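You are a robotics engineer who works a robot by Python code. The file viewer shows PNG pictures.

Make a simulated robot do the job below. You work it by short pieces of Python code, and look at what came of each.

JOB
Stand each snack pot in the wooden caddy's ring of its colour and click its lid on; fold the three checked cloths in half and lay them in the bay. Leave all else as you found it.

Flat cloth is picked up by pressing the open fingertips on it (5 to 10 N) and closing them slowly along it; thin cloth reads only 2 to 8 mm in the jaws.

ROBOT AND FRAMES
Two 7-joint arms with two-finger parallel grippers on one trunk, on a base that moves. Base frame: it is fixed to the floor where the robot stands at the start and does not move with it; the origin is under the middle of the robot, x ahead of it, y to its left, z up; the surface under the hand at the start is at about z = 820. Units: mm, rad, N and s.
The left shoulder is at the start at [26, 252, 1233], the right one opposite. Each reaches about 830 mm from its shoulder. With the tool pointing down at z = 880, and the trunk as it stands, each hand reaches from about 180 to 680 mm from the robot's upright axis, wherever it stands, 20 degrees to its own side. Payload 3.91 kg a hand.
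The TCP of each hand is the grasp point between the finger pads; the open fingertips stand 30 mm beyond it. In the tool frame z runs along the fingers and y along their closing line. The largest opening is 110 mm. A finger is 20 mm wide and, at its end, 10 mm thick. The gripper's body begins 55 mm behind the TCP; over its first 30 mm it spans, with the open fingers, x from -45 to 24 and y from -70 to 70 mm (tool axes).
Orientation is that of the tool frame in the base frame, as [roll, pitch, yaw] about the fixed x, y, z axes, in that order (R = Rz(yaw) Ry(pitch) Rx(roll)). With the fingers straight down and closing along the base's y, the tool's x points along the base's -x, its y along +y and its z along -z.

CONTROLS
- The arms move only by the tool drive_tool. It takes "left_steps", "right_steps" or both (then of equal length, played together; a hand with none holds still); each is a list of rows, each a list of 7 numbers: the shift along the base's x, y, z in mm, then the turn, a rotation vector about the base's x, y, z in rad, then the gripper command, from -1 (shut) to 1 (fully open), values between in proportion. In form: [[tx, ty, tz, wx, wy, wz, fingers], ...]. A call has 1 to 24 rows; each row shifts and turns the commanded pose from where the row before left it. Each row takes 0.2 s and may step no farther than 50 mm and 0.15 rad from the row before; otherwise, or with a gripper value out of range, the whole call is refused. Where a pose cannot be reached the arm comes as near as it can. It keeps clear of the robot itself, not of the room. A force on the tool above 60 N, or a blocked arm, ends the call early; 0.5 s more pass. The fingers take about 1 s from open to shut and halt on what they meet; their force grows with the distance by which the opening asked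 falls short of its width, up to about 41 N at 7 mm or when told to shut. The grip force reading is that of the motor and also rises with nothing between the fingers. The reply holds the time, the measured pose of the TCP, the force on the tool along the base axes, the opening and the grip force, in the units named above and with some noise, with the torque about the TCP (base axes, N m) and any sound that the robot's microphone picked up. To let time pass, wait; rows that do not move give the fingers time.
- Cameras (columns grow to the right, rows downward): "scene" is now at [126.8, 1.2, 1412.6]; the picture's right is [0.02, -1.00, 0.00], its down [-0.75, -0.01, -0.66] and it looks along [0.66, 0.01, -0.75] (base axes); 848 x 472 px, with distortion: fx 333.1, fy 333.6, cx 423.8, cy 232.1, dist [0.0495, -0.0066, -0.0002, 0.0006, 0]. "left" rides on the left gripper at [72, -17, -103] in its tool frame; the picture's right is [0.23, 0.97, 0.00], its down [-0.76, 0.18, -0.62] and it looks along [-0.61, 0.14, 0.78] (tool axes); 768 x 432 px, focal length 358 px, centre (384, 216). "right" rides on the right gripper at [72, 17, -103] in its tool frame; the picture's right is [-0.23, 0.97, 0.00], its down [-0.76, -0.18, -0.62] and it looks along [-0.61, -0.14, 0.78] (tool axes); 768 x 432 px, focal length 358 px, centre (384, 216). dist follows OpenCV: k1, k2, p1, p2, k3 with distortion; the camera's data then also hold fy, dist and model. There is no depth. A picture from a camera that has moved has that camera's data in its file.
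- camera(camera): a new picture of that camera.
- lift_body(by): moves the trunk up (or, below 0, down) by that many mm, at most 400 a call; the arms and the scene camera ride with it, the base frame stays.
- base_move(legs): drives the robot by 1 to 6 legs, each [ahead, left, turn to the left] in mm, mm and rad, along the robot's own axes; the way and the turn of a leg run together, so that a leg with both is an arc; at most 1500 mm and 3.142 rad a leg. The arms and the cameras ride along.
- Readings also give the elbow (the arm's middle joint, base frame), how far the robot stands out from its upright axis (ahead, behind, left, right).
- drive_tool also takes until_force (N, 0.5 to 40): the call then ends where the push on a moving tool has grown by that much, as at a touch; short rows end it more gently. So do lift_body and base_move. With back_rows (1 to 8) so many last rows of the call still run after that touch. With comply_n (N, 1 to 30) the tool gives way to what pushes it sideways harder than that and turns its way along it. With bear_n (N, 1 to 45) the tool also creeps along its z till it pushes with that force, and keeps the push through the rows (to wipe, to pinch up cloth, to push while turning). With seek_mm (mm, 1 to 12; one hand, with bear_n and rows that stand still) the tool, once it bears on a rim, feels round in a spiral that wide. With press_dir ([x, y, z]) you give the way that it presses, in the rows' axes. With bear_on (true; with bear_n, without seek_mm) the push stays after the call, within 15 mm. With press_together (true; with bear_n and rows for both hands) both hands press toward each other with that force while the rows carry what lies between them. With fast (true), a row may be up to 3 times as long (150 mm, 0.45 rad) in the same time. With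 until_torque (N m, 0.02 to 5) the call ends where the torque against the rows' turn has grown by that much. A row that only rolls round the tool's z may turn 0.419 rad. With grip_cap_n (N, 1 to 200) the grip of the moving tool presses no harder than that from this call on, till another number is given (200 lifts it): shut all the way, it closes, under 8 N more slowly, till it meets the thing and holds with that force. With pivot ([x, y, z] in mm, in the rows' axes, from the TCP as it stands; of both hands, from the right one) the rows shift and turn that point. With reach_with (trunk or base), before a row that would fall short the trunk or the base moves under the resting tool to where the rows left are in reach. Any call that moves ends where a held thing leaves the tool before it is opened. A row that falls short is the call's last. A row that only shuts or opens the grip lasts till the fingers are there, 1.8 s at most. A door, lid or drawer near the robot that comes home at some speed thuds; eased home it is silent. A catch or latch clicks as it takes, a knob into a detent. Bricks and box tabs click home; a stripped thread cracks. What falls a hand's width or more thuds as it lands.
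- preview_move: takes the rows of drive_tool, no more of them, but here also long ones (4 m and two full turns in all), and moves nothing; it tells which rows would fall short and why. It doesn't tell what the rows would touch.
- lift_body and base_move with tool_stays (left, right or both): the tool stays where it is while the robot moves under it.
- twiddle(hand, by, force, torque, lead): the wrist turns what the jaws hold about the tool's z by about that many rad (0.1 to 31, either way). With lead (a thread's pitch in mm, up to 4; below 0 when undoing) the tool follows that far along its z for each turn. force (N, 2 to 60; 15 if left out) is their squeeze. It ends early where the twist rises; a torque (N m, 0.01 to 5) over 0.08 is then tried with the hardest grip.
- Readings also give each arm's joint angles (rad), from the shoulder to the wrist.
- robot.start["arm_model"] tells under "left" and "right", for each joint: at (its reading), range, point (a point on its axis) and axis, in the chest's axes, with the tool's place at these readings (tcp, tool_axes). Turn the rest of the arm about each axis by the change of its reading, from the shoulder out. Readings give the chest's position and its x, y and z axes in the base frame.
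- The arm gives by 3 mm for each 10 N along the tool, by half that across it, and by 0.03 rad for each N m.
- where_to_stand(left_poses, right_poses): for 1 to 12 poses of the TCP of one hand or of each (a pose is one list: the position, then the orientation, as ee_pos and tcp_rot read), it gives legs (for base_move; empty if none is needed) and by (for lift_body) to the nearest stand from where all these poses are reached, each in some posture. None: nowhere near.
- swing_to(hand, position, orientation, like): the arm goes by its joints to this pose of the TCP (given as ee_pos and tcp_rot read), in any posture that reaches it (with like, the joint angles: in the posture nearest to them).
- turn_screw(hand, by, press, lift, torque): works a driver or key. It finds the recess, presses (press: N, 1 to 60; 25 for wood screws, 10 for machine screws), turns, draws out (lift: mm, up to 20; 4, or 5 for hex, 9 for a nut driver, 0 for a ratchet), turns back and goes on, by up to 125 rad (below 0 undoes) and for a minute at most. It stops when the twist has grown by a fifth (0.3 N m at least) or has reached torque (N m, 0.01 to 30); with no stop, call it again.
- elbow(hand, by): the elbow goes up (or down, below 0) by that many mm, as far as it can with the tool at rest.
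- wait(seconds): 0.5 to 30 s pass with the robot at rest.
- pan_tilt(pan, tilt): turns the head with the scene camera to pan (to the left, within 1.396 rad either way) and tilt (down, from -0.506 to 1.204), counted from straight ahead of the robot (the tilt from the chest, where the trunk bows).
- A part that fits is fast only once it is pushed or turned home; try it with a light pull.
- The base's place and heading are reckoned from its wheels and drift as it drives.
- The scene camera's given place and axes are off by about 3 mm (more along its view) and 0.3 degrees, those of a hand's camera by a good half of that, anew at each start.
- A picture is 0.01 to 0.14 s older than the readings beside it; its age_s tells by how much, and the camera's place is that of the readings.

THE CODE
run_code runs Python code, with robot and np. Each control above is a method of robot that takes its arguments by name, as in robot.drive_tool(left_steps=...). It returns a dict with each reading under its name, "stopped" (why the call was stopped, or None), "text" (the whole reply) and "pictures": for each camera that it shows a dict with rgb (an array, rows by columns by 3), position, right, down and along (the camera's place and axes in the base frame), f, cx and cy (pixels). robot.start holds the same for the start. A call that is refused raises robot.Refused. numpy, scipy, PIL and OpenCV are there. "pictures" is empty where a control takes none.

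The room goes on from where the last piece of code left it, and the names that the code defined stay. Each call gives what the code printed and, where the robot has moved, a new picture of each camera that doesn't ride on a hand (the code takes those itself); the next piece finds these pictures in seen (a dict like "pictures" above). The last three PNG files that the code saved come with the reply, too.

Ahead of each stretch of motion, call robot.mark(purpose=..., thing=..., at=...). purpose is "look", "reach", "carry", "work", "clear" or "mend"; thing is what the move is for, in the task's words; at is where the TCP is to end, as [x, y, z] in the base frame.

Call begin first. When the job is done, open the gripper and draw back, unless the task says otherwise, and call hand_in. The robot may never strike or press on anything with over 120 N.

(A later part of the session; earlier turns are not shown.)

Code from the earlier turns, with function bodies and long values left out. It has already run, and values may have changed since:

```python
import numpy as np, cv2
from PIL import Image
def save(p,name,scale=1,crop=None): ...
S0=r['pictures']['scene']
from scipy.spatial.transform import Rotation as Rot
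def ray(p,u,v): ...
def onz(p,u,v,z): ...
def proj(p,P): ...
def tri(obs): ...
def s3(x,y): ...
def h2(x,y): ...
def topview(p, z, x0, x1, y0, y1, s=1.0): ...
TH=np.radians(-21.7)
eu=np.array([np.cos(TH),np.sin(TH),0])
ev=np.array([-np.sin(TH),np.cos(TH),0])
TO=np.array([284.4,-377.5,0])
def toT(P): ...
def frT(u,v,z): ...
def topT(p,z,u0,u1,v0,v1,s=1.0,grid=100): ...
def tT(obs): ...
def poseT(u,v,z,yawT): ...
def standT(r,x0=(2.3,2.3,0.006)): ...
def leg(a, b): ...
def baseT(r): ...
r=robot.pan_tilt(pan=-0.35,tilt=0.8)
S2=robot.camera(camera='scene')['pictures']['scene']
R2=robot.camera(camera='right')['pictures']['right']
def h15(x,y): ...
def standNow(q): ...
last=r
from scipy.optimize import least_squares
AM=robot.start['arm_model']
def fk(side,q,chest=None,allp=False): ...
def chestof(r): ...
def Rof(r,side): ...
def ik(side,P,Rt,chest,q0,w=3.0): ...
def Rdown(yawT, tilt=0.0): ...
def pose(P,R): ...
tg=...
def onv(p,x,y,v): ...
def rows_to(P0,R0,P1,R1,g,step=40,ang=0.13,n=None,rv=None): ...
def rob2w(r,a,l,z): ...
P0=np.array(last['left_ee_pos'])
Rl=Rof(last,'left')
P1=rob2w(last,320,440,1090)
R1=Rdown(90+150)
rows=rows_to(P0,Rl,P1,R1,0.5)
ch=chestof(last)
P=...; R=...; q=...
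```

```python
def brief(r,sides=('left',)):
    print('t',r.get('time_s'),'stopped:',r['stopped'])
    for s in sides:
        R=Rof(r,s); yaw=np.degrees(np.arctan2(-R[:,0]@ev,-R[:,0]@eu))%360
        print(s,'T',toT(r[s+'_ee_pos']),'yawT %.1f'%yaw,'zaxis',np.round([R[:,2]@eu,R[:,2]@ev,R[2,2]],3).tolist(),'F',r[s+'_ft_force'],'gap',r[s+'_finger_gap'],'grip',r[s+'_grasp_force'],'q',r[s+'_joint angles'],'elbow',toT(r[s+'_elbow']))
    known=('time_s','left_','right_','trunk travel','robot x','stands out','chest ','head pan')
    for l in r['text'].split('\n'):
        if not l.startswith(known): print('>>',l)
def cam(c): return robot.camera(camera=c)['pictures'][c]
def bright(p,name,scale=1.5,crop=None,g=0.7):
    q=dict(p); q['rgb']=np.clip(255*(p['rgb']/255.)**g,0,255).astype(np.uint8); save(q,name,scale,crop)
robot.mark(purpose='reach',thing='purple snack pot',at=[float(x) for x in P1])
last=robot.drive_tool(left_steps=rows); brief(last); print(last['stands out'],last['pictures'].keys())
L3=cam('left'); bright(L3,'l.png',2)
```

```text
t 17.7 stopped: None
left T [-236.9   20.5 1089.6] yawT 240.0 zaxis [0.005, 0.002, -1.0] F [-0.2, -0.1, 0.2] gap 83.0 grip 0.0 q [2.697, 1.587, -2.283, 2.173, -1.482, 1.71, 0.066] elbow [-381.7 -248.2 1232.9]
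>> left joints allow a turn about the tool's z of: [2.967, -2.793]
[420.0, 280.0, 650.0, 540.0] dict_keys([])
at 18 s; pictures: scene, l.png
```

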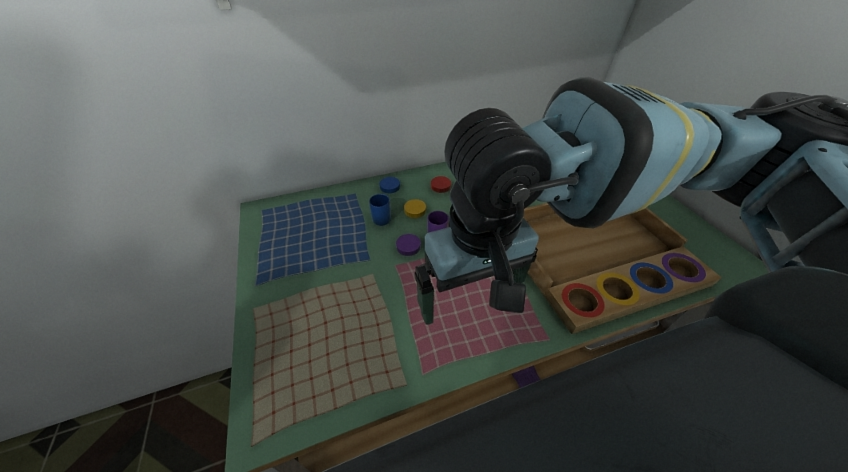

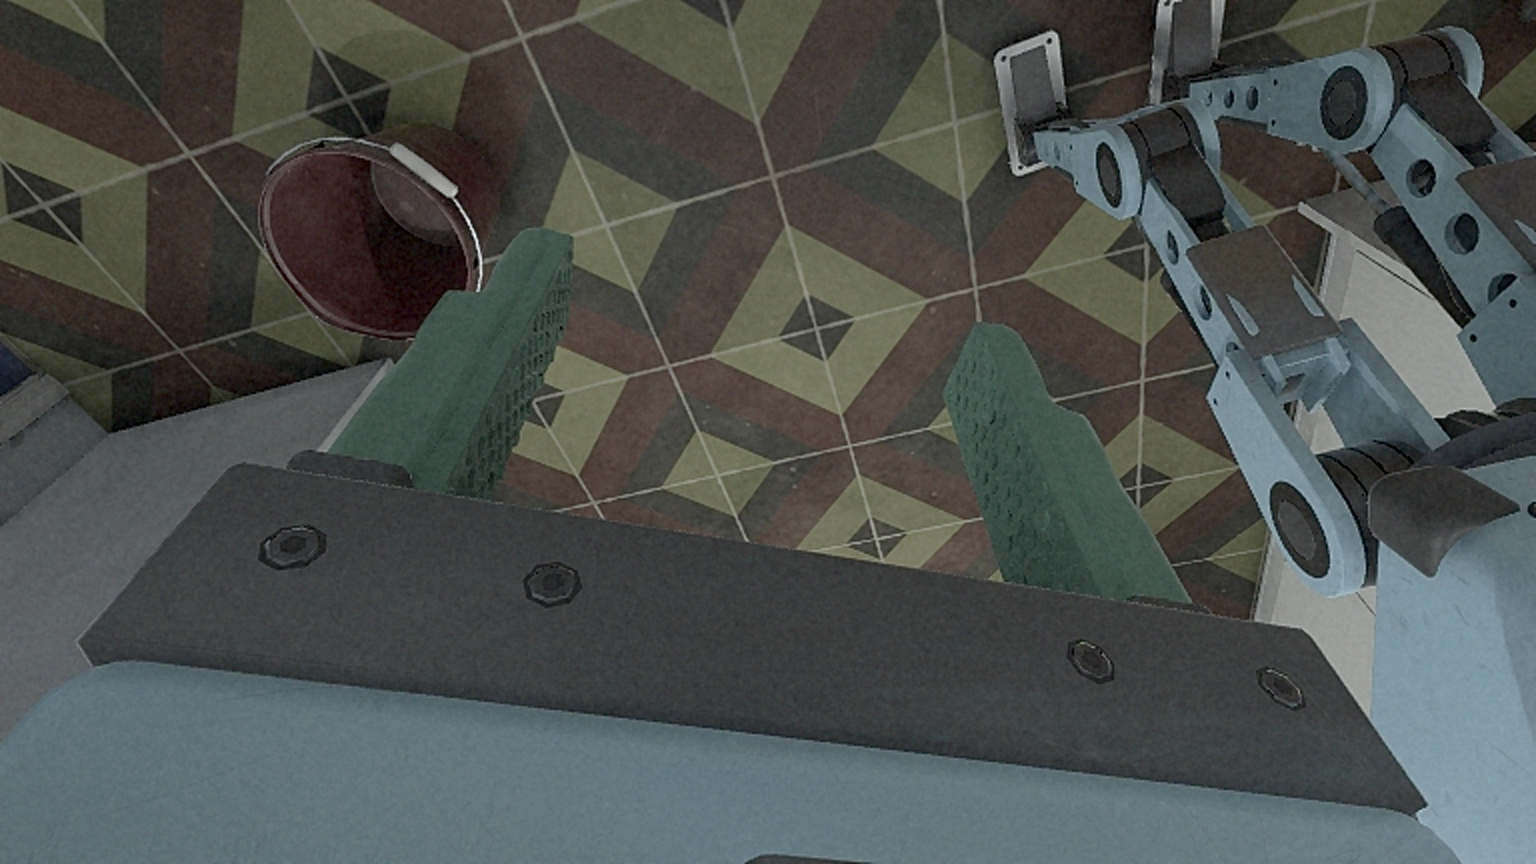

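```python
def w2rob(r,P):
    x,y,h=r['robot x, y, heading']; d=np.array(P)-[x,y,0]; return np.array([d[0]*np.cos(h)+d[1]*np.sin(h),-d[0]*np.sin(h)+d[1]*np.cos(h),d[2]])
for xy in [(995,50),(1058,32),(1014,175),(1153,100)]: print(w2rob(last,onz(L3,*h2(*xy),20)))
def onyrob(p,x,y,yy):
    o,d=ray(p,x,y); a=w2rob(last,o); b=w2rob(last,o+d)-a; return a+b*(yy-a[1])/b[1]
for yy in (150,180,210):
    print(yy,'knee',onyrob(L3,*h2(1110,175),yy),'hip',onyrob(L3,*h2(1300,528),yy),'kneeR',onyrob(L3,*h2(1345,103),yy-260))
```

```text
[ 87.3 162.3  20. ]
[83.7 72.6 20. ]
[-106.7  152.8   20. ]
[-54.2 -61.   20. ]
150 knee [ 37.9 150.  432.2] hip [-108.3  150.   810.9] kneeR [  17.2 -110.   377.6]
180 knee [ 77.1 180.  516.6] hip [-52.9 180.  853.3] kneeR [ 38.4 -80.  423.7]
210 knee [116.3 210.  601. ] hip [  2.5 210.  895.6] kneeR [ 59.5 -50.  469.8]
at 18 s; pictures: none, as the robot has not moved
```

```python
S3=cam('scene')
b0=baseT(last); M=(340,-285,56); G=(462,-245,22)
legs=[leg(b0,M),leg(M,G)]; print(legs)
robot.mark(purpose='reach',thing='snack pots',at=[float(x) for x in frT(591,286,1090)])
last=robot.base_move(legs=legs); brief(last,('left','right')); print(baseT(last))
last=robot.pan_tilt(pan=0.75,tilt=0.95)
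S4=cam('scene');L4=cam('left');R4=cam('right')
bright(S4,'s.png',2);bright(L4,'l.png',2);bright(R4,'r.png',1.5)
```

```text
[[50.3245155385662, -126.5632758269882, -0.600352066565945], [121.76333653361614, -46.36859976497894, -0.5934119456780721]]
t 21.8 stopped: None
left T [ 585.4  277.3 1089.6] yawT 171.8 zaxis [0.002, -0.002, -1.0] F [-0.2, -0.1, 0.1] gap 83.0 grip 0.1 q [2.697, 1.583, -2.283, 2.176, -1.482, 1.709, 0.066] elbow [ 281.5  311.6 1234. ]
right T [ 819.9 -275.4 1069.3] yawT 22.8 zaxis [0.001, 0.006, -1.0] F [0.0, 0.1, 0.6] gap 110.0 grip 0.0 q [1.754, 0.792, -1.403, 2.32, -1.524, 1.684, -1.62] elbow [ 895.2 -573.1 1220.9]
(np.float64(453.32640248548427), np.float64(-248.27892139601516), np.float64(22.845915590261647))
at 24 s; pictures: scene, s.png, l.png, r.png
```

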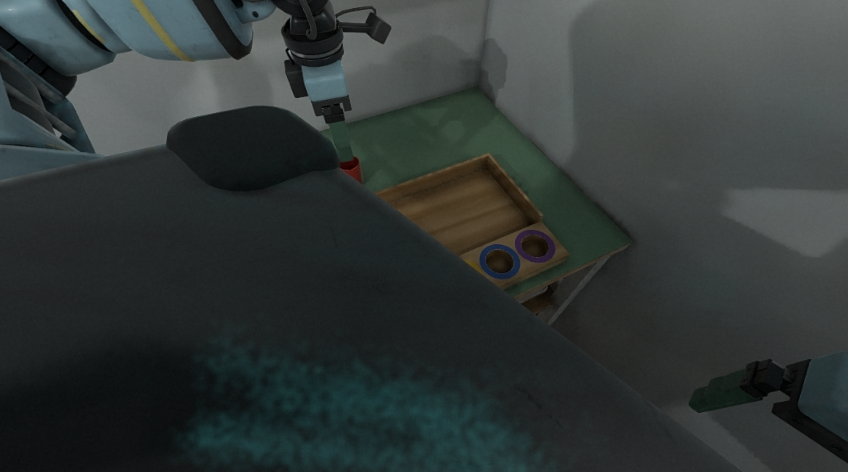

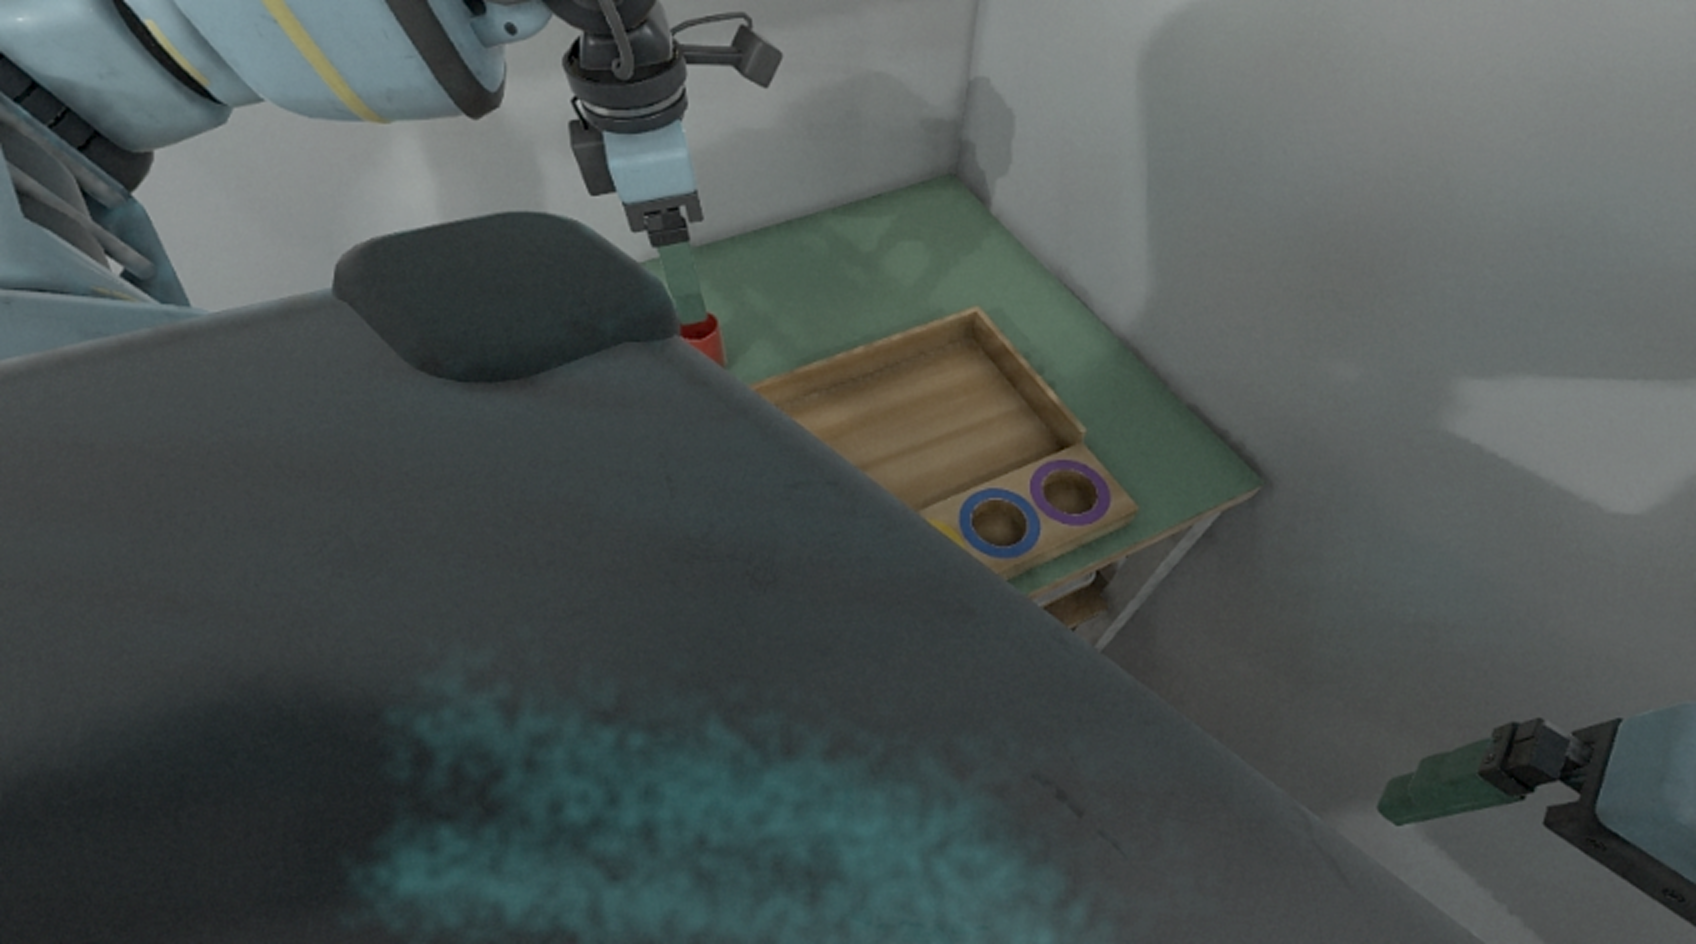

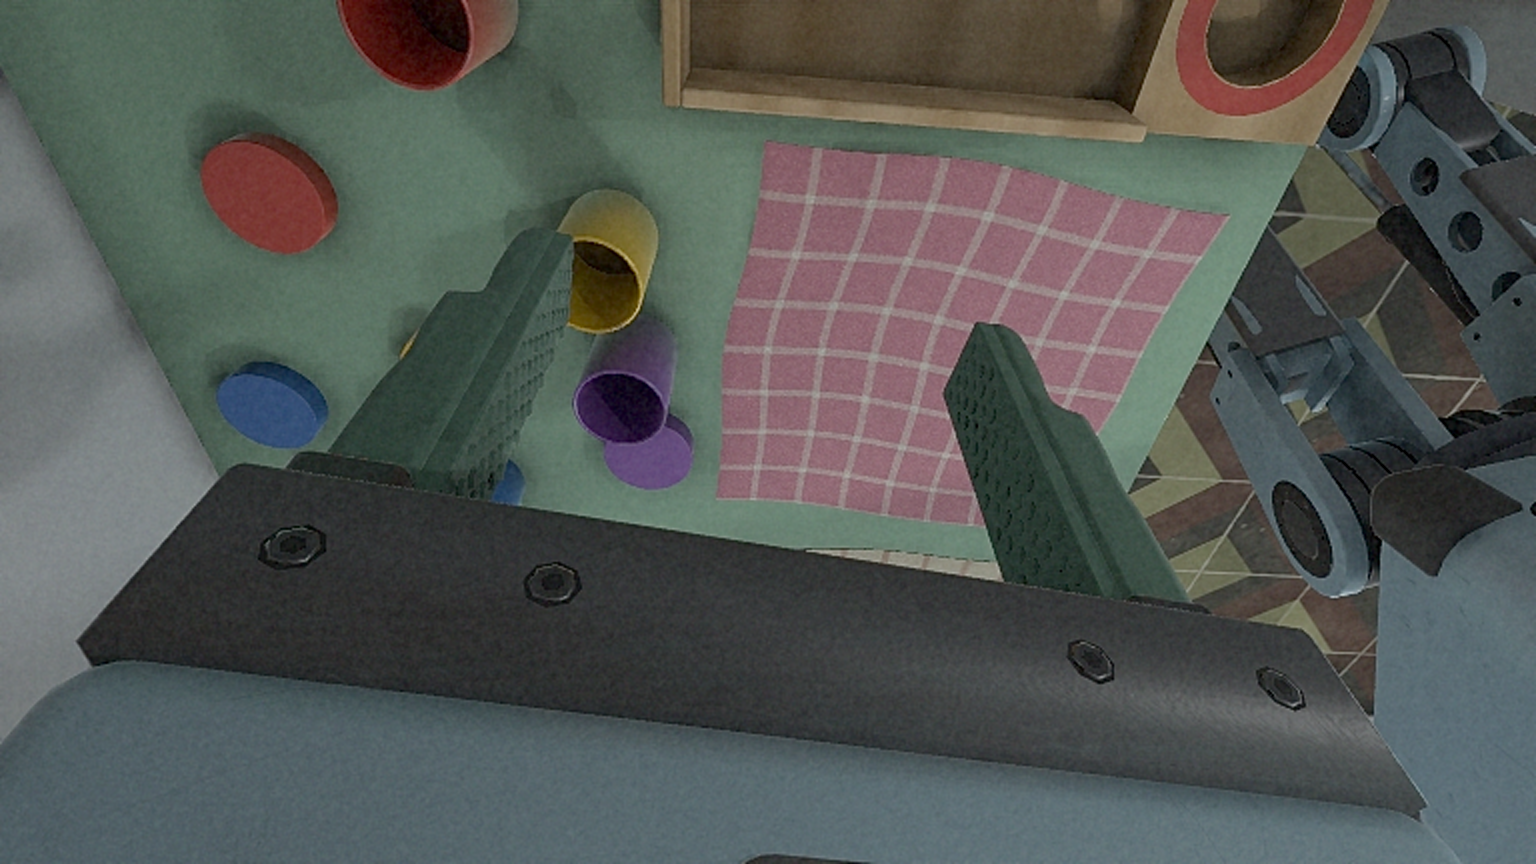

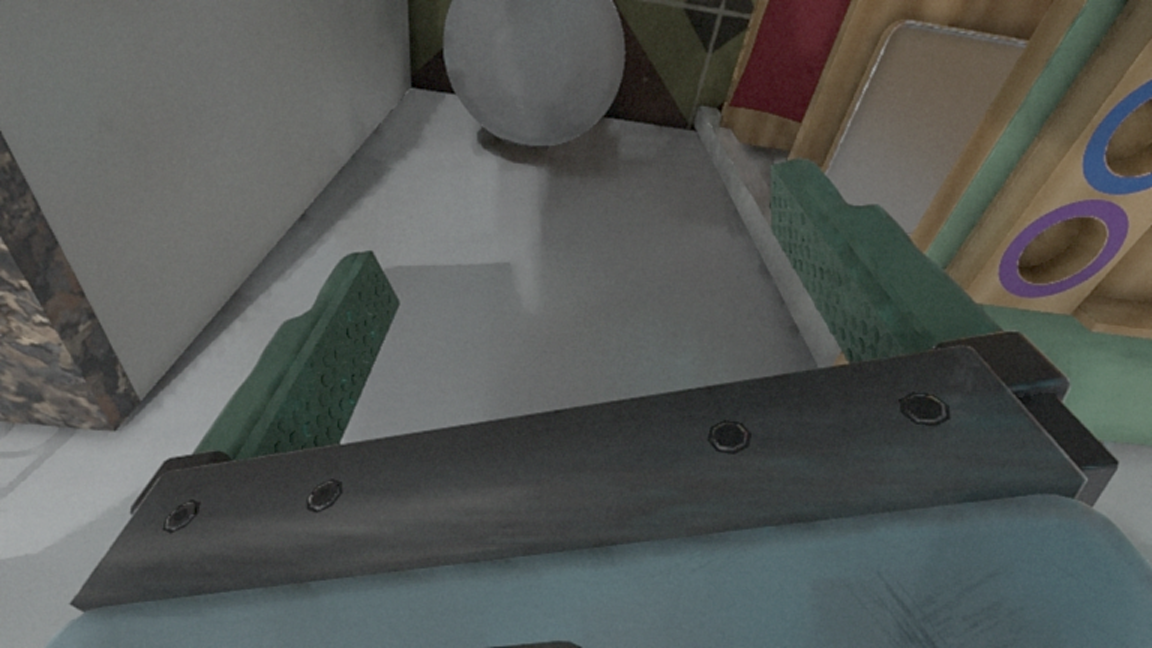

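```python
def oT(p,x,y,z): return toT(onz(p,x,y,z))
for z in (810,820,830,840):
    a=[oT(L4,*h2(*c),z) for c in [(1229,214),(765,141),(717,498)]]
    b=[oT(R2,*h15(*c),z) for c in [(289,117),(415,392),(685,365),(683,57)]]
    c=[oT(S2,*h2(*c),z) for c in [(1097,679),(792,531),(845,746)]]
    n=np.linalg.norm
    print(z,'diag L4 %.1f R2 %.1f S2 %.1f'%(n(a[0]-a[2]),n(b[0]-b[2]),n(c[0]-c[1])),a[0],b[0],c[0],a[2],b[2],c[1])
print('purple ring',tT([(S4,*h2(1070,492)),(R4,*h15(1063,249))]),tT([(S4,*h2(1070,492)),(S2,*h2(1365,535))]))
print('pinkFR',tT([(L4,*h2(765,141)),(R2,*h15(415,392))]))
print('pinkNR',tT([(L4,*h2(1229,214)),(R2,*h15(289,117)),(S2,*h2(1097,679))]))
print('pinkFL',tT([(L4,*h2(717,498)),(R2,*h15(685,365)),(S2,*h2(792,531))]))
print('purple top',tT([(L4,*h2(621,406)),(S2,*h2(875,436)),(S0,*s3(531,370))]))
print('blue lid',tT([(L4,*h2(265,409)),(S2,*h2(779,366)),(S0,*s3(258,393))]))
print('red lid',tT([(L4,*h2(262,196)),(S2,*h2(881,365)),(S0,*s3(354,323))]))
Image.fromarray(topT(L4,825,250,750,-50,700,2.0,50)).save('t.png')
```

```text
810 diag L4 361.7 R2 367.3 S2 352.9 [529.7  18.2 810. ] [556.8  30.2 810. ] [557.8  33.4 810. ] [290.7 289.6 810. ] [322.5 313.  810. ] [332.3 304.8 810. ]
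820 diag L4 352.2 R2 357.1 S2 347.0 [533.1  25.1 820. ] [551.1  28.2 820. ] [552.4  30.  820. ] [300.3 289.4 820. ] [323.2 303.2 820. ] [330.7 296.9 820. ]
830 diag L4 342.8 R2 347.0 S2 341.2 [536.5  32.1 830. ] [545.4  26.2 830. ] [547.   26.6 830. ] [309.9 289.3 830. ] [324.  293.4 830. ] [329. 289. 830.]
840 diag L4 333.3 R2 336.9 S2 335.4 [539.8  39.  840. ] [539.7  24.2 840. ] [541.6  23.2 840. ] [319.5 289.1 840. ] [324.8 283.7 840. ] [327.3 281.2 840. ]
purple ring (array([877. ,  73.8, 857.2]), [0.2, 0.2]) (array([862.9,  60.2, 877.4]), [4.3, 4.3])
pinkFR (array([558.9, 271.8, 836.4]), [6.4, 6.4])
pinkNR (array([541.9,  27.9, 832.4]), [7.2, 3.0, 4.2])
pinkFL (array([324.8, 285.4, 840. ]), [5.3, 1.3, 4.4])
purple top (array([441. , 339.4, 898.4]), [3.9, 5.3, 3.5])
blue lid (array([384.2, 561.5, 849.9]), [5.0, 6.7, 5.1])
red lid (array([517.5, 516.2, 851. ]), [5.2, 7.5, 4.9])
at 24 s; pictures: t.png
```

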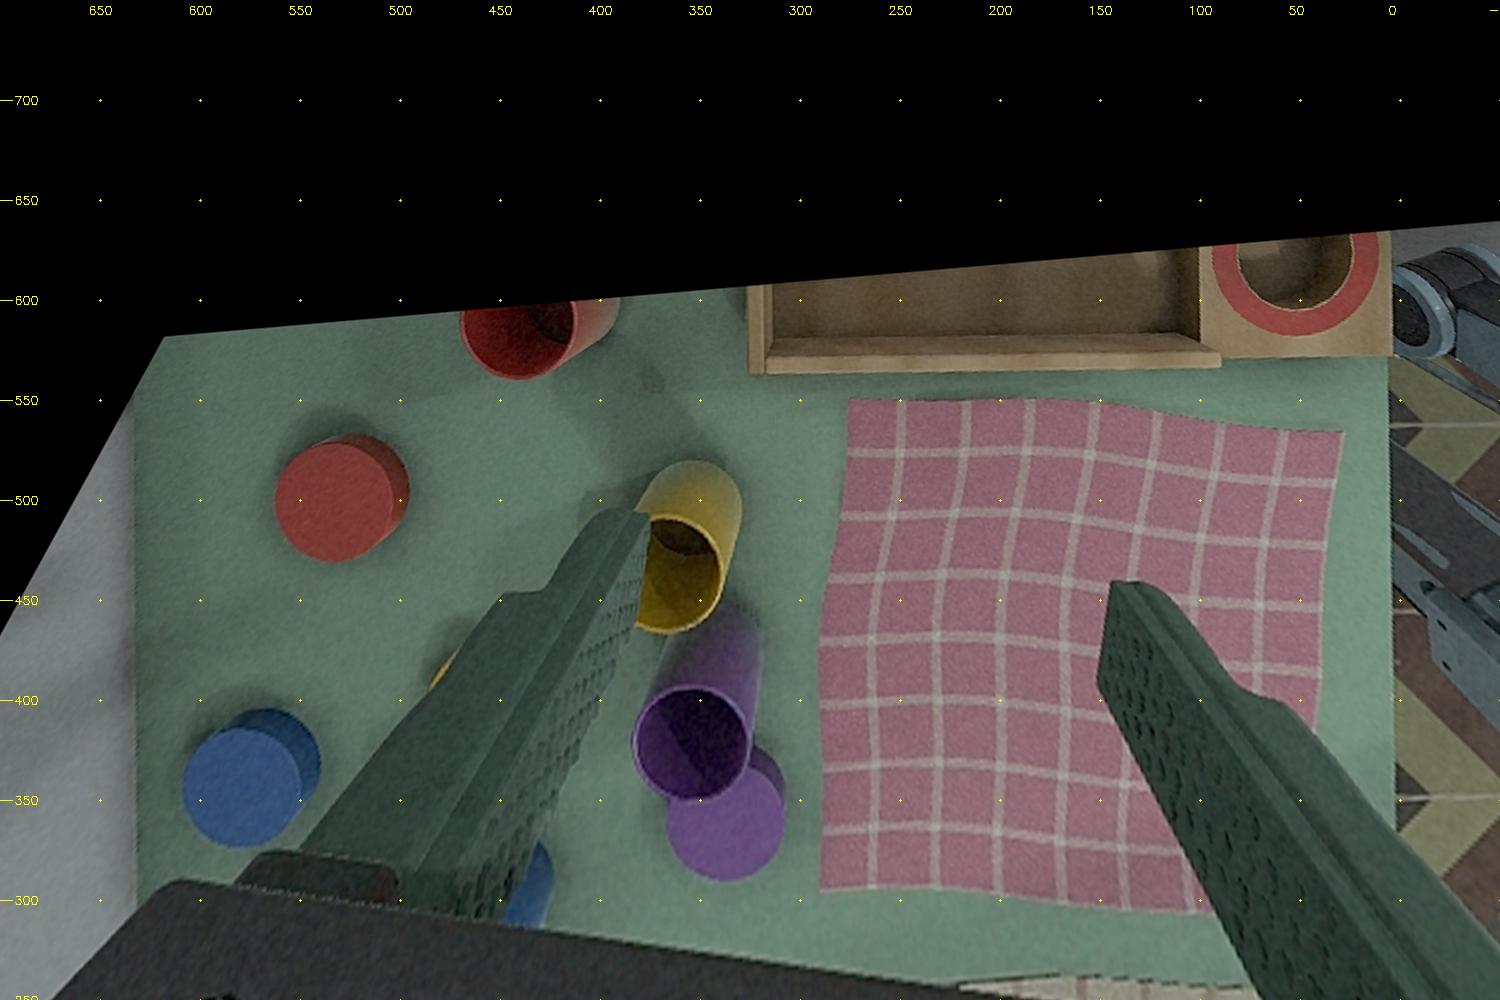

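```python
from scipy.spatial.transform import Slerp
def smoothpath(pts,rad=40):
    pts=[np.array(p,float) for p in pts]; out=[pts[0]]
    for i in range(1,len(pts)-1):
        a,b,c=pts[i-1],pts[i],pts[i+1]
        la=np.linalg.norm(b-a);lc=np.linalg.norm(c-b)
        ra=min(rad,la*(0.9 if i==1 else 0.5)); rc=min(rad,lc*(0.9 if i==len(pts)-2 else 0.5))
        p0=b+(a-b)/la*ra;p2=b+(c-b)/lc*rc
        for t in np.linspace(0,1,12): out.append((1-t)**2*p0+2*t*(1-t)*b+t*t*p2)
    out.append(pts[-1]); return np.array(out)
def ease(n,e=2):
    w=np.ones(n)
    for i in range(min(e,n//2)): w[i]=w[n-1-i]=(i+1)/(e+1)
    return np.r_[0,np.cumsum(w)]/w.sum()
def plan(side,wps,R1=None,g=0,step=42,ang=0.13,rad=40,n=None,rwin=(0,1),rv=None,start=None,e=1):
    P0,R0=start if start is not None else (np.array(last[side+'_ee_pos']),Rof(last,side))
    c=smoothpath([P0]+[frT(*w) for w in wps],rad)
    s=np.r_[0,np.cumsum(np.linalg.norm(np.diff(c,axis=0),axis=1))]; Lh=s[-1]
    if rv is None: rv=np.zeros(3) if R1 is None else Rot.from_matrix(R1@R0.T).as_rotvec()
    m=n or 1
    while True:
        f=ease(m,e); fr=np.clip((f-rwin[0])/(rwin[1]-rwin[0]),0,1)
        if n or (np.diff(f).max()*Lh<=step and np.diff(fr).max()*np.linalg.norm(rv)<=ang): break
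        m+=1
    P=np.stack([np.interp(f*Lh,s,c[:,k]) for k in range(3)],1)
    gs=[g(x) if callable(g) else g for x in f[1:]]
    return [[*map(float,P[i+1]-P[i]),*map(float,rv*(fr[i+1]-fr[i])),float(gs[i])] for i in range(m)]
def G(mm): return float(np.clip(mm/55.-1,-1,1))
def mark(p,thing,w): robot.mark(purpose=p,thing=thing,at=[float(x) for x in frT(*w)])
def drive(side,rows,check=True,**kw):
    global last
    if check:
        t=robot.preview_move(**{side+'_steps':rows})['text']
        if 'every row is in reach' not in t: raise RuntimeError(t)
    last=robot.drive_tool(**{side+'_steps':rows},**kw); brief(last,(side,)); return last
def tcpT(side='left'): return toT(last[side+'_ee_pos'])
mark('reach','purple snack pot',(440,339,980))
drive('left',plan('left',[(440,339,980)],Rdown(180),G(80)))
L5=cam('left');bright(L5,'l.png',2)
```

```text
t 25.1 stopped: None
left T [439.5 338.7 980.1] yawT 179.8 zaxis [0.003, -0.004, -1.0] F [0.1, -0.4, 0.1] gap 80.0 grip 0.1 q [2.283, 2.107, -2.04, 2.161, -1.792, 1.644, -0.297] elbow [ 154.   223.4 1153.8]
>> left joints allow a turn about the tool's z of: [2.618, -3.316]
at 25 s; pictures: scene, l.png
```

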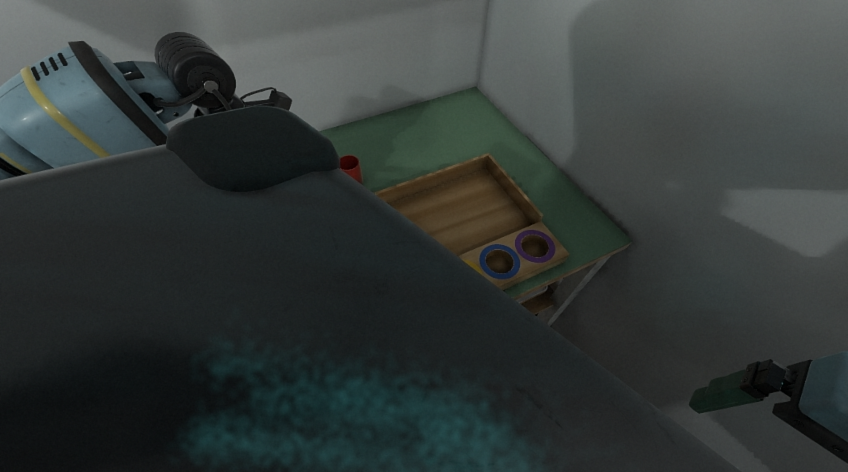

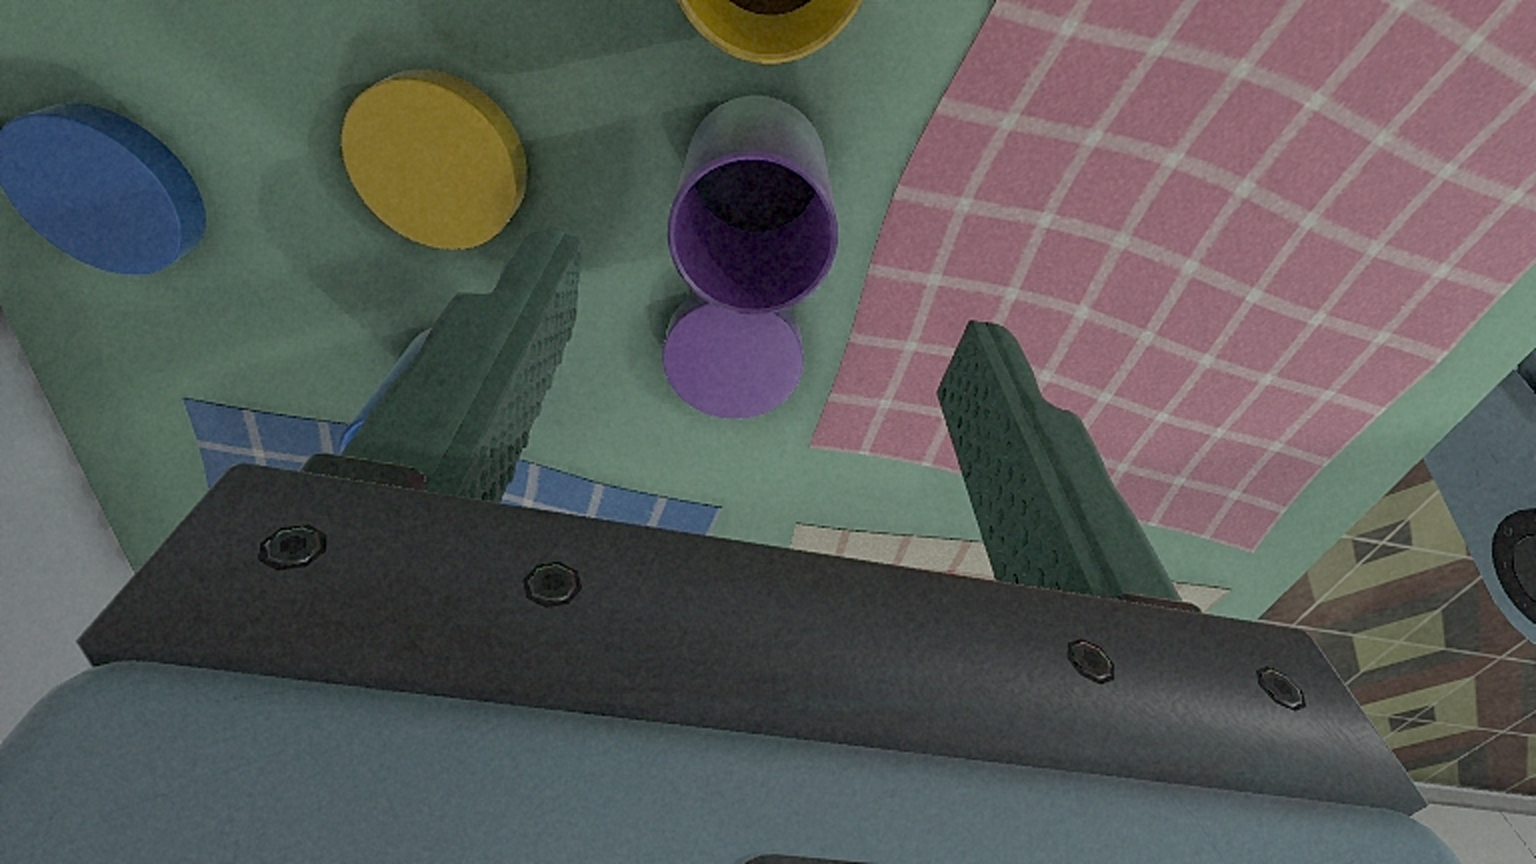

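```python
from scipy.ndimage import map_coordinates, gaussian_filter
def circ(c,ang):
    u,v,z,r=c; return TO+(u+r*np.cos(ang))[:,None]*eu+(v+r*np.sin(ang))[:,None]*ev+np.array([0,0,z])
def edges(p,c,w=4,arcs=((0,360),),thr=3,outer=False):
    ang=np.radians(np.concatenate([np.arange(a,b,4.) for a,b in arcs]))
    uv=proj(p,circ(c,ang)); t=proj(p,circ(c,ang+.01))-uv; n=np.stack([t[:,1],-t[:,0]],1); n/=np.linalg.norm(n,axis=1)[:,None]
    cc=proj(p,frT(*c[:3]))[0]; n*=np.sign(((uv-cc)*n).sum(1))[:,None]
    im=np.stack([gaussian_filter(255*(p['rgb'][...,k]/255.)**.7,0.7) for k in range(3)],-1)
    s=np.arange(-w,w+.01,.25); out=[]
    H,W=im.shape[:2]
    for a,b in zip(uv,n):
        if not(w+1<a[0]<W-w-2 and w+1<a[1]<H-w-2): continue
        q=a+s[:,None]*b
        pr=np.stack([map_coordinates(im[...,k],[q[:,1],q[:,0]],order=3,prefilter=False) for k in range(3)],1)
        pr=pr-0.6*pr.mean(1,keepdims=True) if outer else pr
        g=np.linalg.norm(np.gradient(pr,.25,axis=0),axis=1); i=g.argmax()
        if g[i]>thr and 0<i<len(s)-1:
            d=0.5*(g[i-1]-g[i+1])/(g[i-1]-2*g[i]+g[i+1]); out.append(a+(s[i]+.25*d)*b)
    return np.array(out).reshape(-1,2)
def raysT(p,pts):
    o=toT(p['position']); D=np.array([ray(p,*q)[1] for q in pts]).reshape(-1,3); return o,np.stack([D@eu,D@ev,D[:,2]],1)
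def fitc(views,c0,fix={},ws=(6,3,2),show=None,outer=True,thr=2):
    c=np.array(c0,float)
    for k,v in fix.items(): c['uvzr'.index(k)]=v
    free=[i for i in range(4) if 'uvzr'[i] not in fix]
    for w in ws:
        E=[edges(p,c,w,arcs,thr,outer) for p,arcs in views]; RS=[raysT(p,e) for (p,_),e in zip(views,E)]
        def f(x):
            cc=c.copy();cc[free]=x;res=[]
            for o,D in RS:
                P=o+D*((cc[2]-o[2])/D[:,2])[:,None]
                res.append((np.hypot(P[:,0]-cc[0],P[:,1]-cc[1])-cc[3])*200/(o[2]-cc[2]))
            return np.concatenate(res)
        s=least_squares(f,c[free],loss='cauchy',f_scale=0.4); c[free]=s.x
    if show is not None:
        for (p,_),e in zip(views,E): show.append(overlay(p,[c],e))
    return c,round(float(np.median(np.abs(s.fun))),2),len(s.fun)
def overlay(p,cs,e=None,size=420):
    uvs=[proj(p,circ(c,np.radians(np.arange(0,360,6.)))) for c in cs]; a=np.vstack(uvs)
    m=(a.min(0)+a.max(0))/2; h=(a.max(0)-a.min(0)).max()*0.65+4; k=size/(2*h)
    Mx=np.array([[k,0,size/2-k*m[0]],[0,k,size/2-k*m[1]]])
    im=cv2.warpAffine(np.clip(255*(p['rgb']/255.)**.6,0,255).astype(np.uint8),Mx,(size,size),flags=cv2.INTER_CUBIC)
    for q in a: cv2.circle(im,tuple(np.round(Mx@[*q,1]).astype(int)),1,(255,255,255),-1)
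    if e is not None:
        for q in e: cv2.circle(im,tuple(np.round(Mx@[*q,1]).astype(int)),1,(0,255,255),-1)
    return im
def sheet(ims,name='o.png',cols=4):
    ims=list(ims)
    while len(ims)%cols and len(ims)>cols: ims.append(np.zeros_like(ims[0]))
    Image.fromarray(np.vstack([np.hstack(ims[i:i+cols]) for i in range(0,len(ims),cols)])).save(name)
ALL=((0,360),)
sh=[]
for nm,a,b,r0 in [('purple pot',(621,406),(753,232),23.5),('purple lid',(647,455),(733,361),28),('blue lid',(265,409),(85,195),28)]:
    P,e=tT([(L4,*h2(*a)),(L5,*h2(*b))]); print(nm,P,e, fitc([(L4,ALL),(L5,ALL)],[*P,r0],show=sh))
print('pinkFL',tT([(L4,*h2(717,498)),(L5,*h2(810,446))]))
sheet(sh,cols=3)
```

```text
purple pot [431.9 341.  892.5] [0.3, 0.3] (array([432.6, 340.5, 896.8,  22.1]), 0.14, 156)
purple lid [360.8 334.5 848. ] [0.0, 0.0] (array([359.6, 334.3, 847.7,  27.3]), 0.28, 159)
blue lid [369.8 568.1 836.8] [1.9, 1.9] (array([371.9, 560.5, 841.4,  27.7]), 0.1, 100)
pinkFL (array([312.2, 289.6, 831.4]), [0.7, 0.7])
at 25 s; pictures: o.png
```

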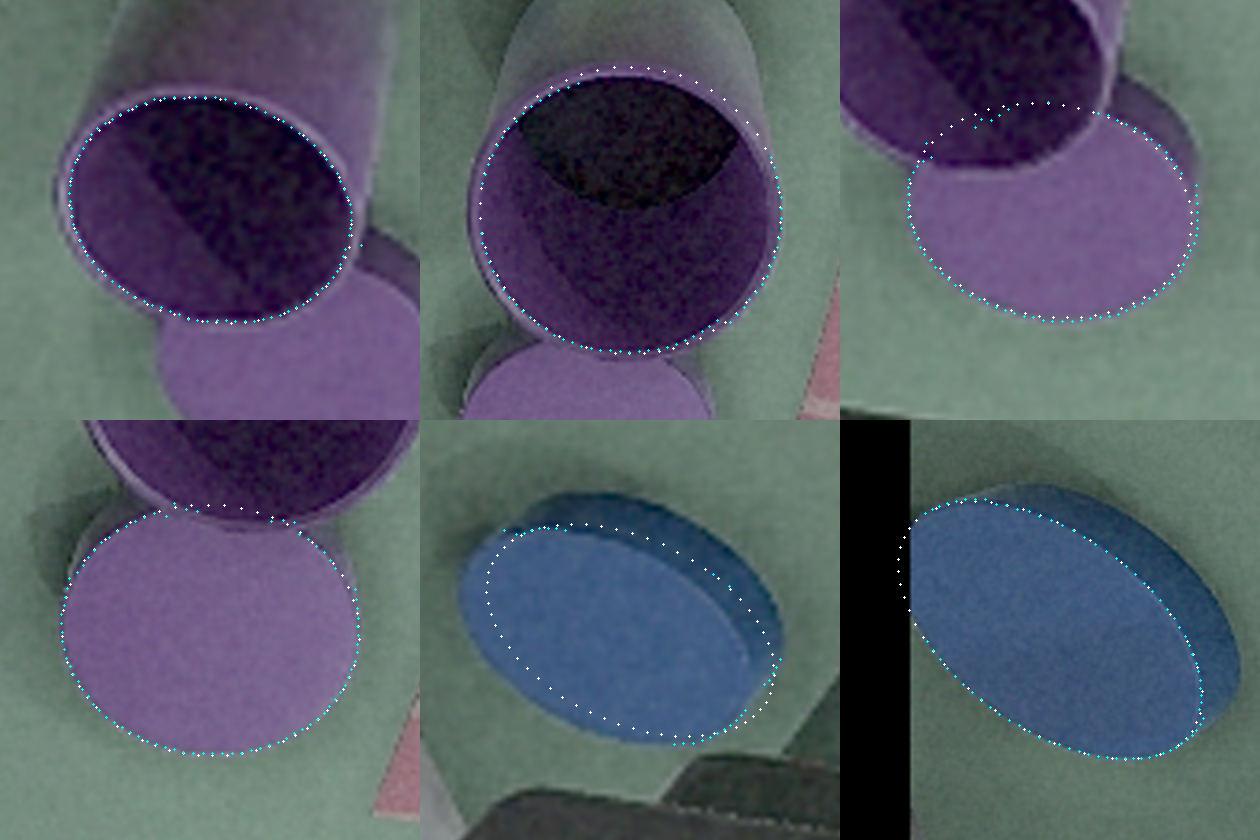

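```python
sh=[]
print('base',fitc([(L5,((-70,70),))],[432,340,831,23],fix=dict(z=831),show=sh))
for z in (895,900,905):
    P=oT(L5,*h2(753,232),z)
    print(z,'inner',fitc([(L5,ALL)],[*P,21*(1083-z)/183],fix=dict(z=z),ws=(3,2),outer=False,show=sh if z==900 else None),fitc([(L4,ALL)],[*oT(L4,*h2(621,406),z),21.5],fix=dict(z=z),ws=(2,1.5),outer=False))
for nm,a,b in [('blue lid',(265,409),(85,195)),('yellow lid',None,(428,166)),('red lid',(262,196),None),('purple lid',(647,455),(733,361))]:
    for p,x in ((L4,a),(L5,b)):
        if x: print(nm,fitc([(p,ALL)],[*oT(p,*h2(*x),846),27.5],fix=dict(z=846),show=sh if nm!='purple lid' else None))
sheet(sh,cols=3)
def tool2w(r,side,pts): return np.array(r[side+'_ee_pos'])+np.atleast_2d(pts)@Rof(r,side).T
g=last['left_finger_gap']/2
print(proj(L5,tool2w(last,'left',[[10,g,30],[-10,g,30],[10,-g,30],[-10,-g,30]]))*2+.5)
```

```text
base (array([429. , 340.4, 831. ,  24.1]), 0.03, 35)
895 inner (array([431.1, 341.2, 895. ,  21.6]), 0.05, 83) (array([431.4, 340.9, 895. ,  22.2]), 0.08, 90)
900 inner (array([433.3, 341.6, 900. ,  21. ]), 0.05, 83) (array([435.2, 339.9, 900. ,  21.8]), 0.08, 90)
905 inner (array([435.4, 342. , 905. ,  20.4]), 0.05, 83) (array([439. , 339. , 905. ,  21.4]), 0.08, 90)
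blue lid (array([373.3, 562.5, 846. ,  28. ]), 0.09, 87)
blue lid (array([374.6, 556.5, 846. ,  27.2]), 0.07, 74)
yellow lid (array([410.1, 445.1, 846. ,  27.3]), 0.05, 87)
red lid (array([508.1, 519. , 846. ,  27.9]), 0.05, 85)
purple lid (array([357.8, 334.2, 846. ,  28. ]), 0.09, 77)
purple lid (array([358.6, 334.2, 846. ,  27.3]), 0.08, 82)
[[966.9 309.2]
 [931.9 386. ]
 [579.2 225.5]
 [572.9 314.8]]
at 25 s; pictures: o.png
```

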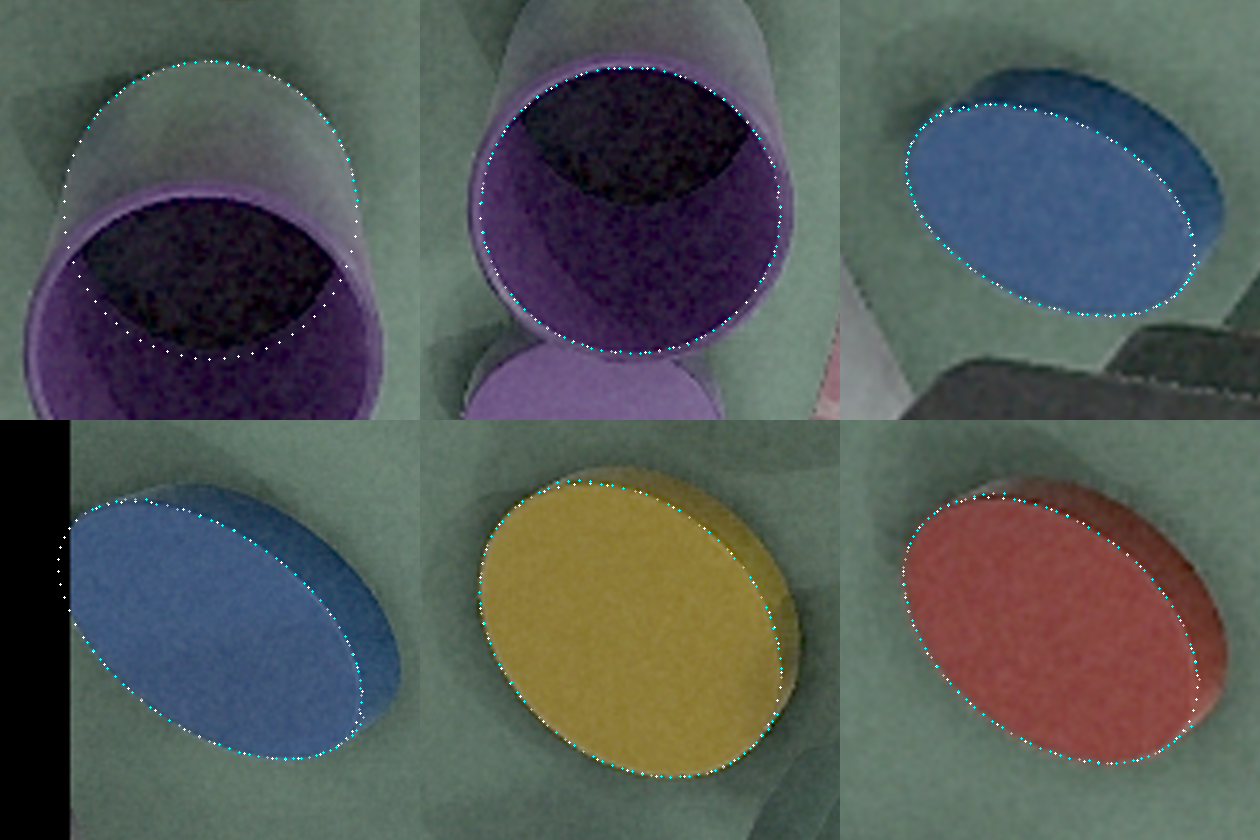

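```python
mark('reach','purple snack pot',(428,340.3,890))
drive('left',plan('left',[(428,340.3,945),(428,340.3,890)],Rdown(180),G(76),step=35))
L6=cam('left');bright(L6,'l.png',2)
sh=[]
for z in (880,885,890):
    P=oT(L5,*h2(753,232),z); print(z,fitc([(L5,ALL)],[*P,21*(1083-z)/183],fix=dict(z=z),ws=(3,2),outer=False))
```

```text
t 26.3 stopped: None
left T [428.3 340.3 889.6] yawT 180.4 zaxis [-0.003, 0.006, -1.0] F [-0.2, -0.2, 0.3] gap 76.0 grip 0.0 q [2.265, 2.107, -2.307, 2.066, -1.943, 1.382, -0.309] elbow [ 153.1  219.7 1148. ]
>> left joints allow a turn about the tool's z of: [2.793, -3.665]
880 (array([424.8, 340. , 880. ,  23.3]), 0.05, 83)
885 (array([426.9, 340.4, 885. ,  22.7]), 0.05, 83)
890 (array([429. , 340.8, 890. ,  22.1]), 0.05, 83)
at 26 s; pictures: scene, l.png
```

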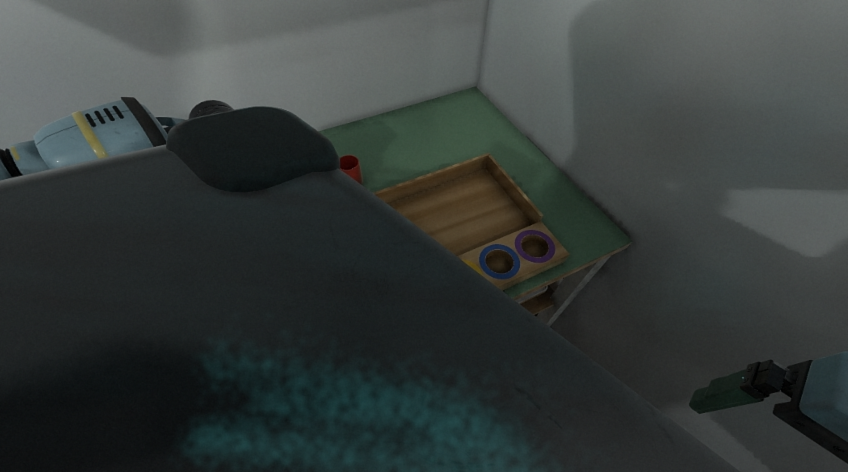

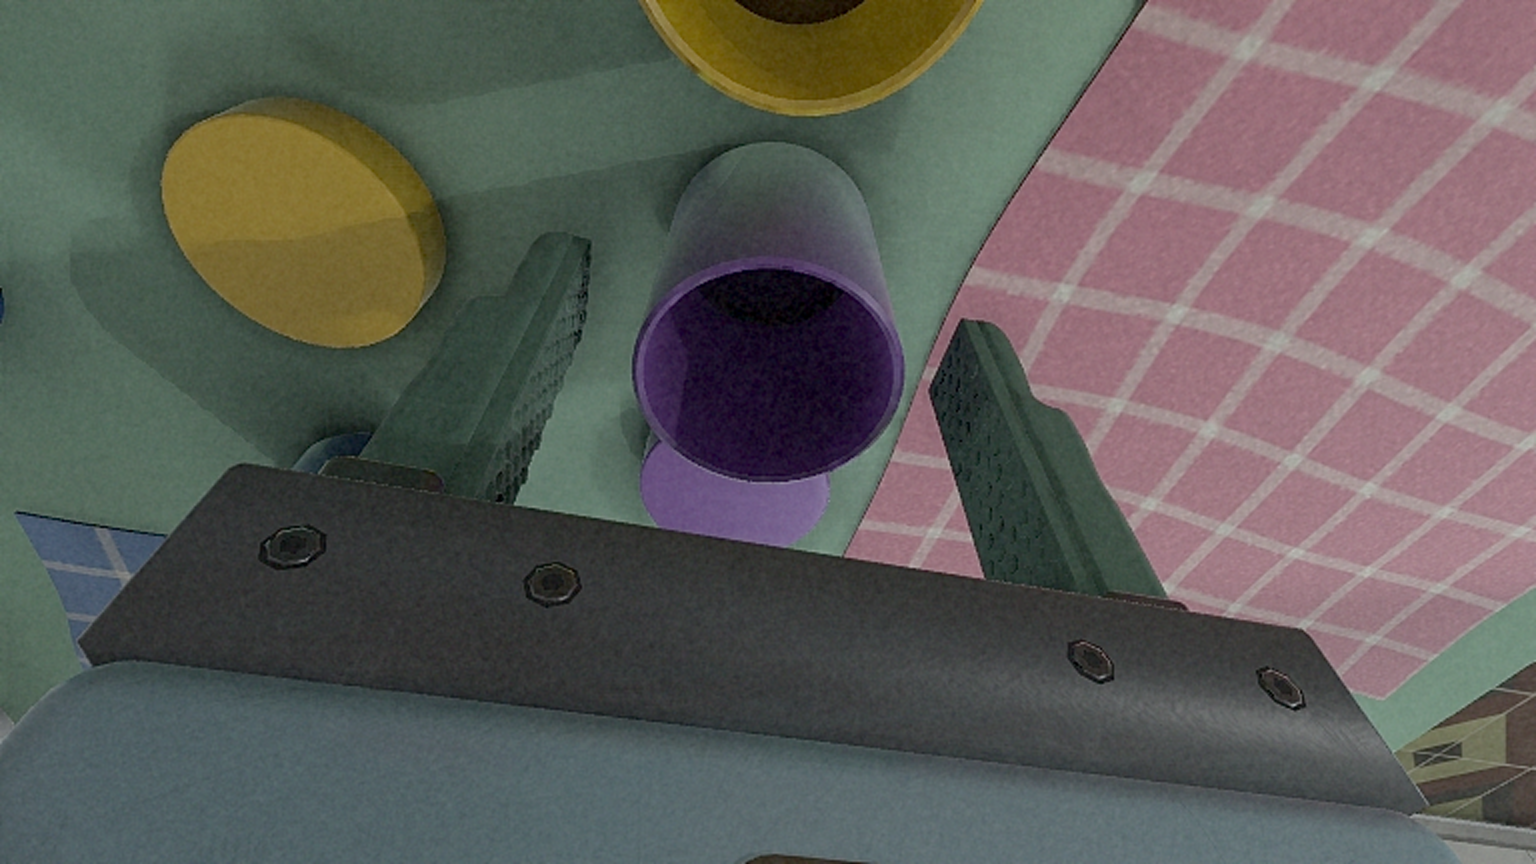

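```python
sh=[]
for z in (880,885,890):
    P=oT(L6,*h2(768,365),z); print(z,fitc([(L6,ALL)],[*P,22.5*(993-z)/108],fix=dict(z=z),ws=(8,4,2),outer=False,show=sh if z==885 else None))
print(fitc([(L5,ALL),(L6,ALL)],[427,340,885,22.7],ws=(4,2),outer=False,show=sh))
print('base',fitc([(L5,((-70,70),)),(L6,((-60,60),))],[427,340,825,24.5],ws=(6,3,2),show=sh))
print('ylid',tT([(L5,*h2(428,166)),(L6,*h2(292,229))]),fitc([(L5,ALL),(L6,ALL)],[407,448,840,28],ws=(8,4,2),show=sh))
sheet(sh,cols=4)
```

```text
880 (array([424.6, 340. , 880. ,  25.7]), 0.16, 88)
885 (array([427.9, 340.8, 885. ,  24.5]), 0.16, 88)
890 (array([431.3, 341.5, 890. ,  23.4]), 0.16, 88)
(array([427.7, 340. , 886. ,  23.2]), 0.36, 158)
base (array([423.7, 339.4, 815.2,  25.8]), 0.04, 65)
ylid (array([404.3, 453.5, 827.1]), [1.0, 1.0]) (array([403.9, 451. , 831. ,  29.1]), 0.11, 175)
at 26 s; pictures: o.png
```

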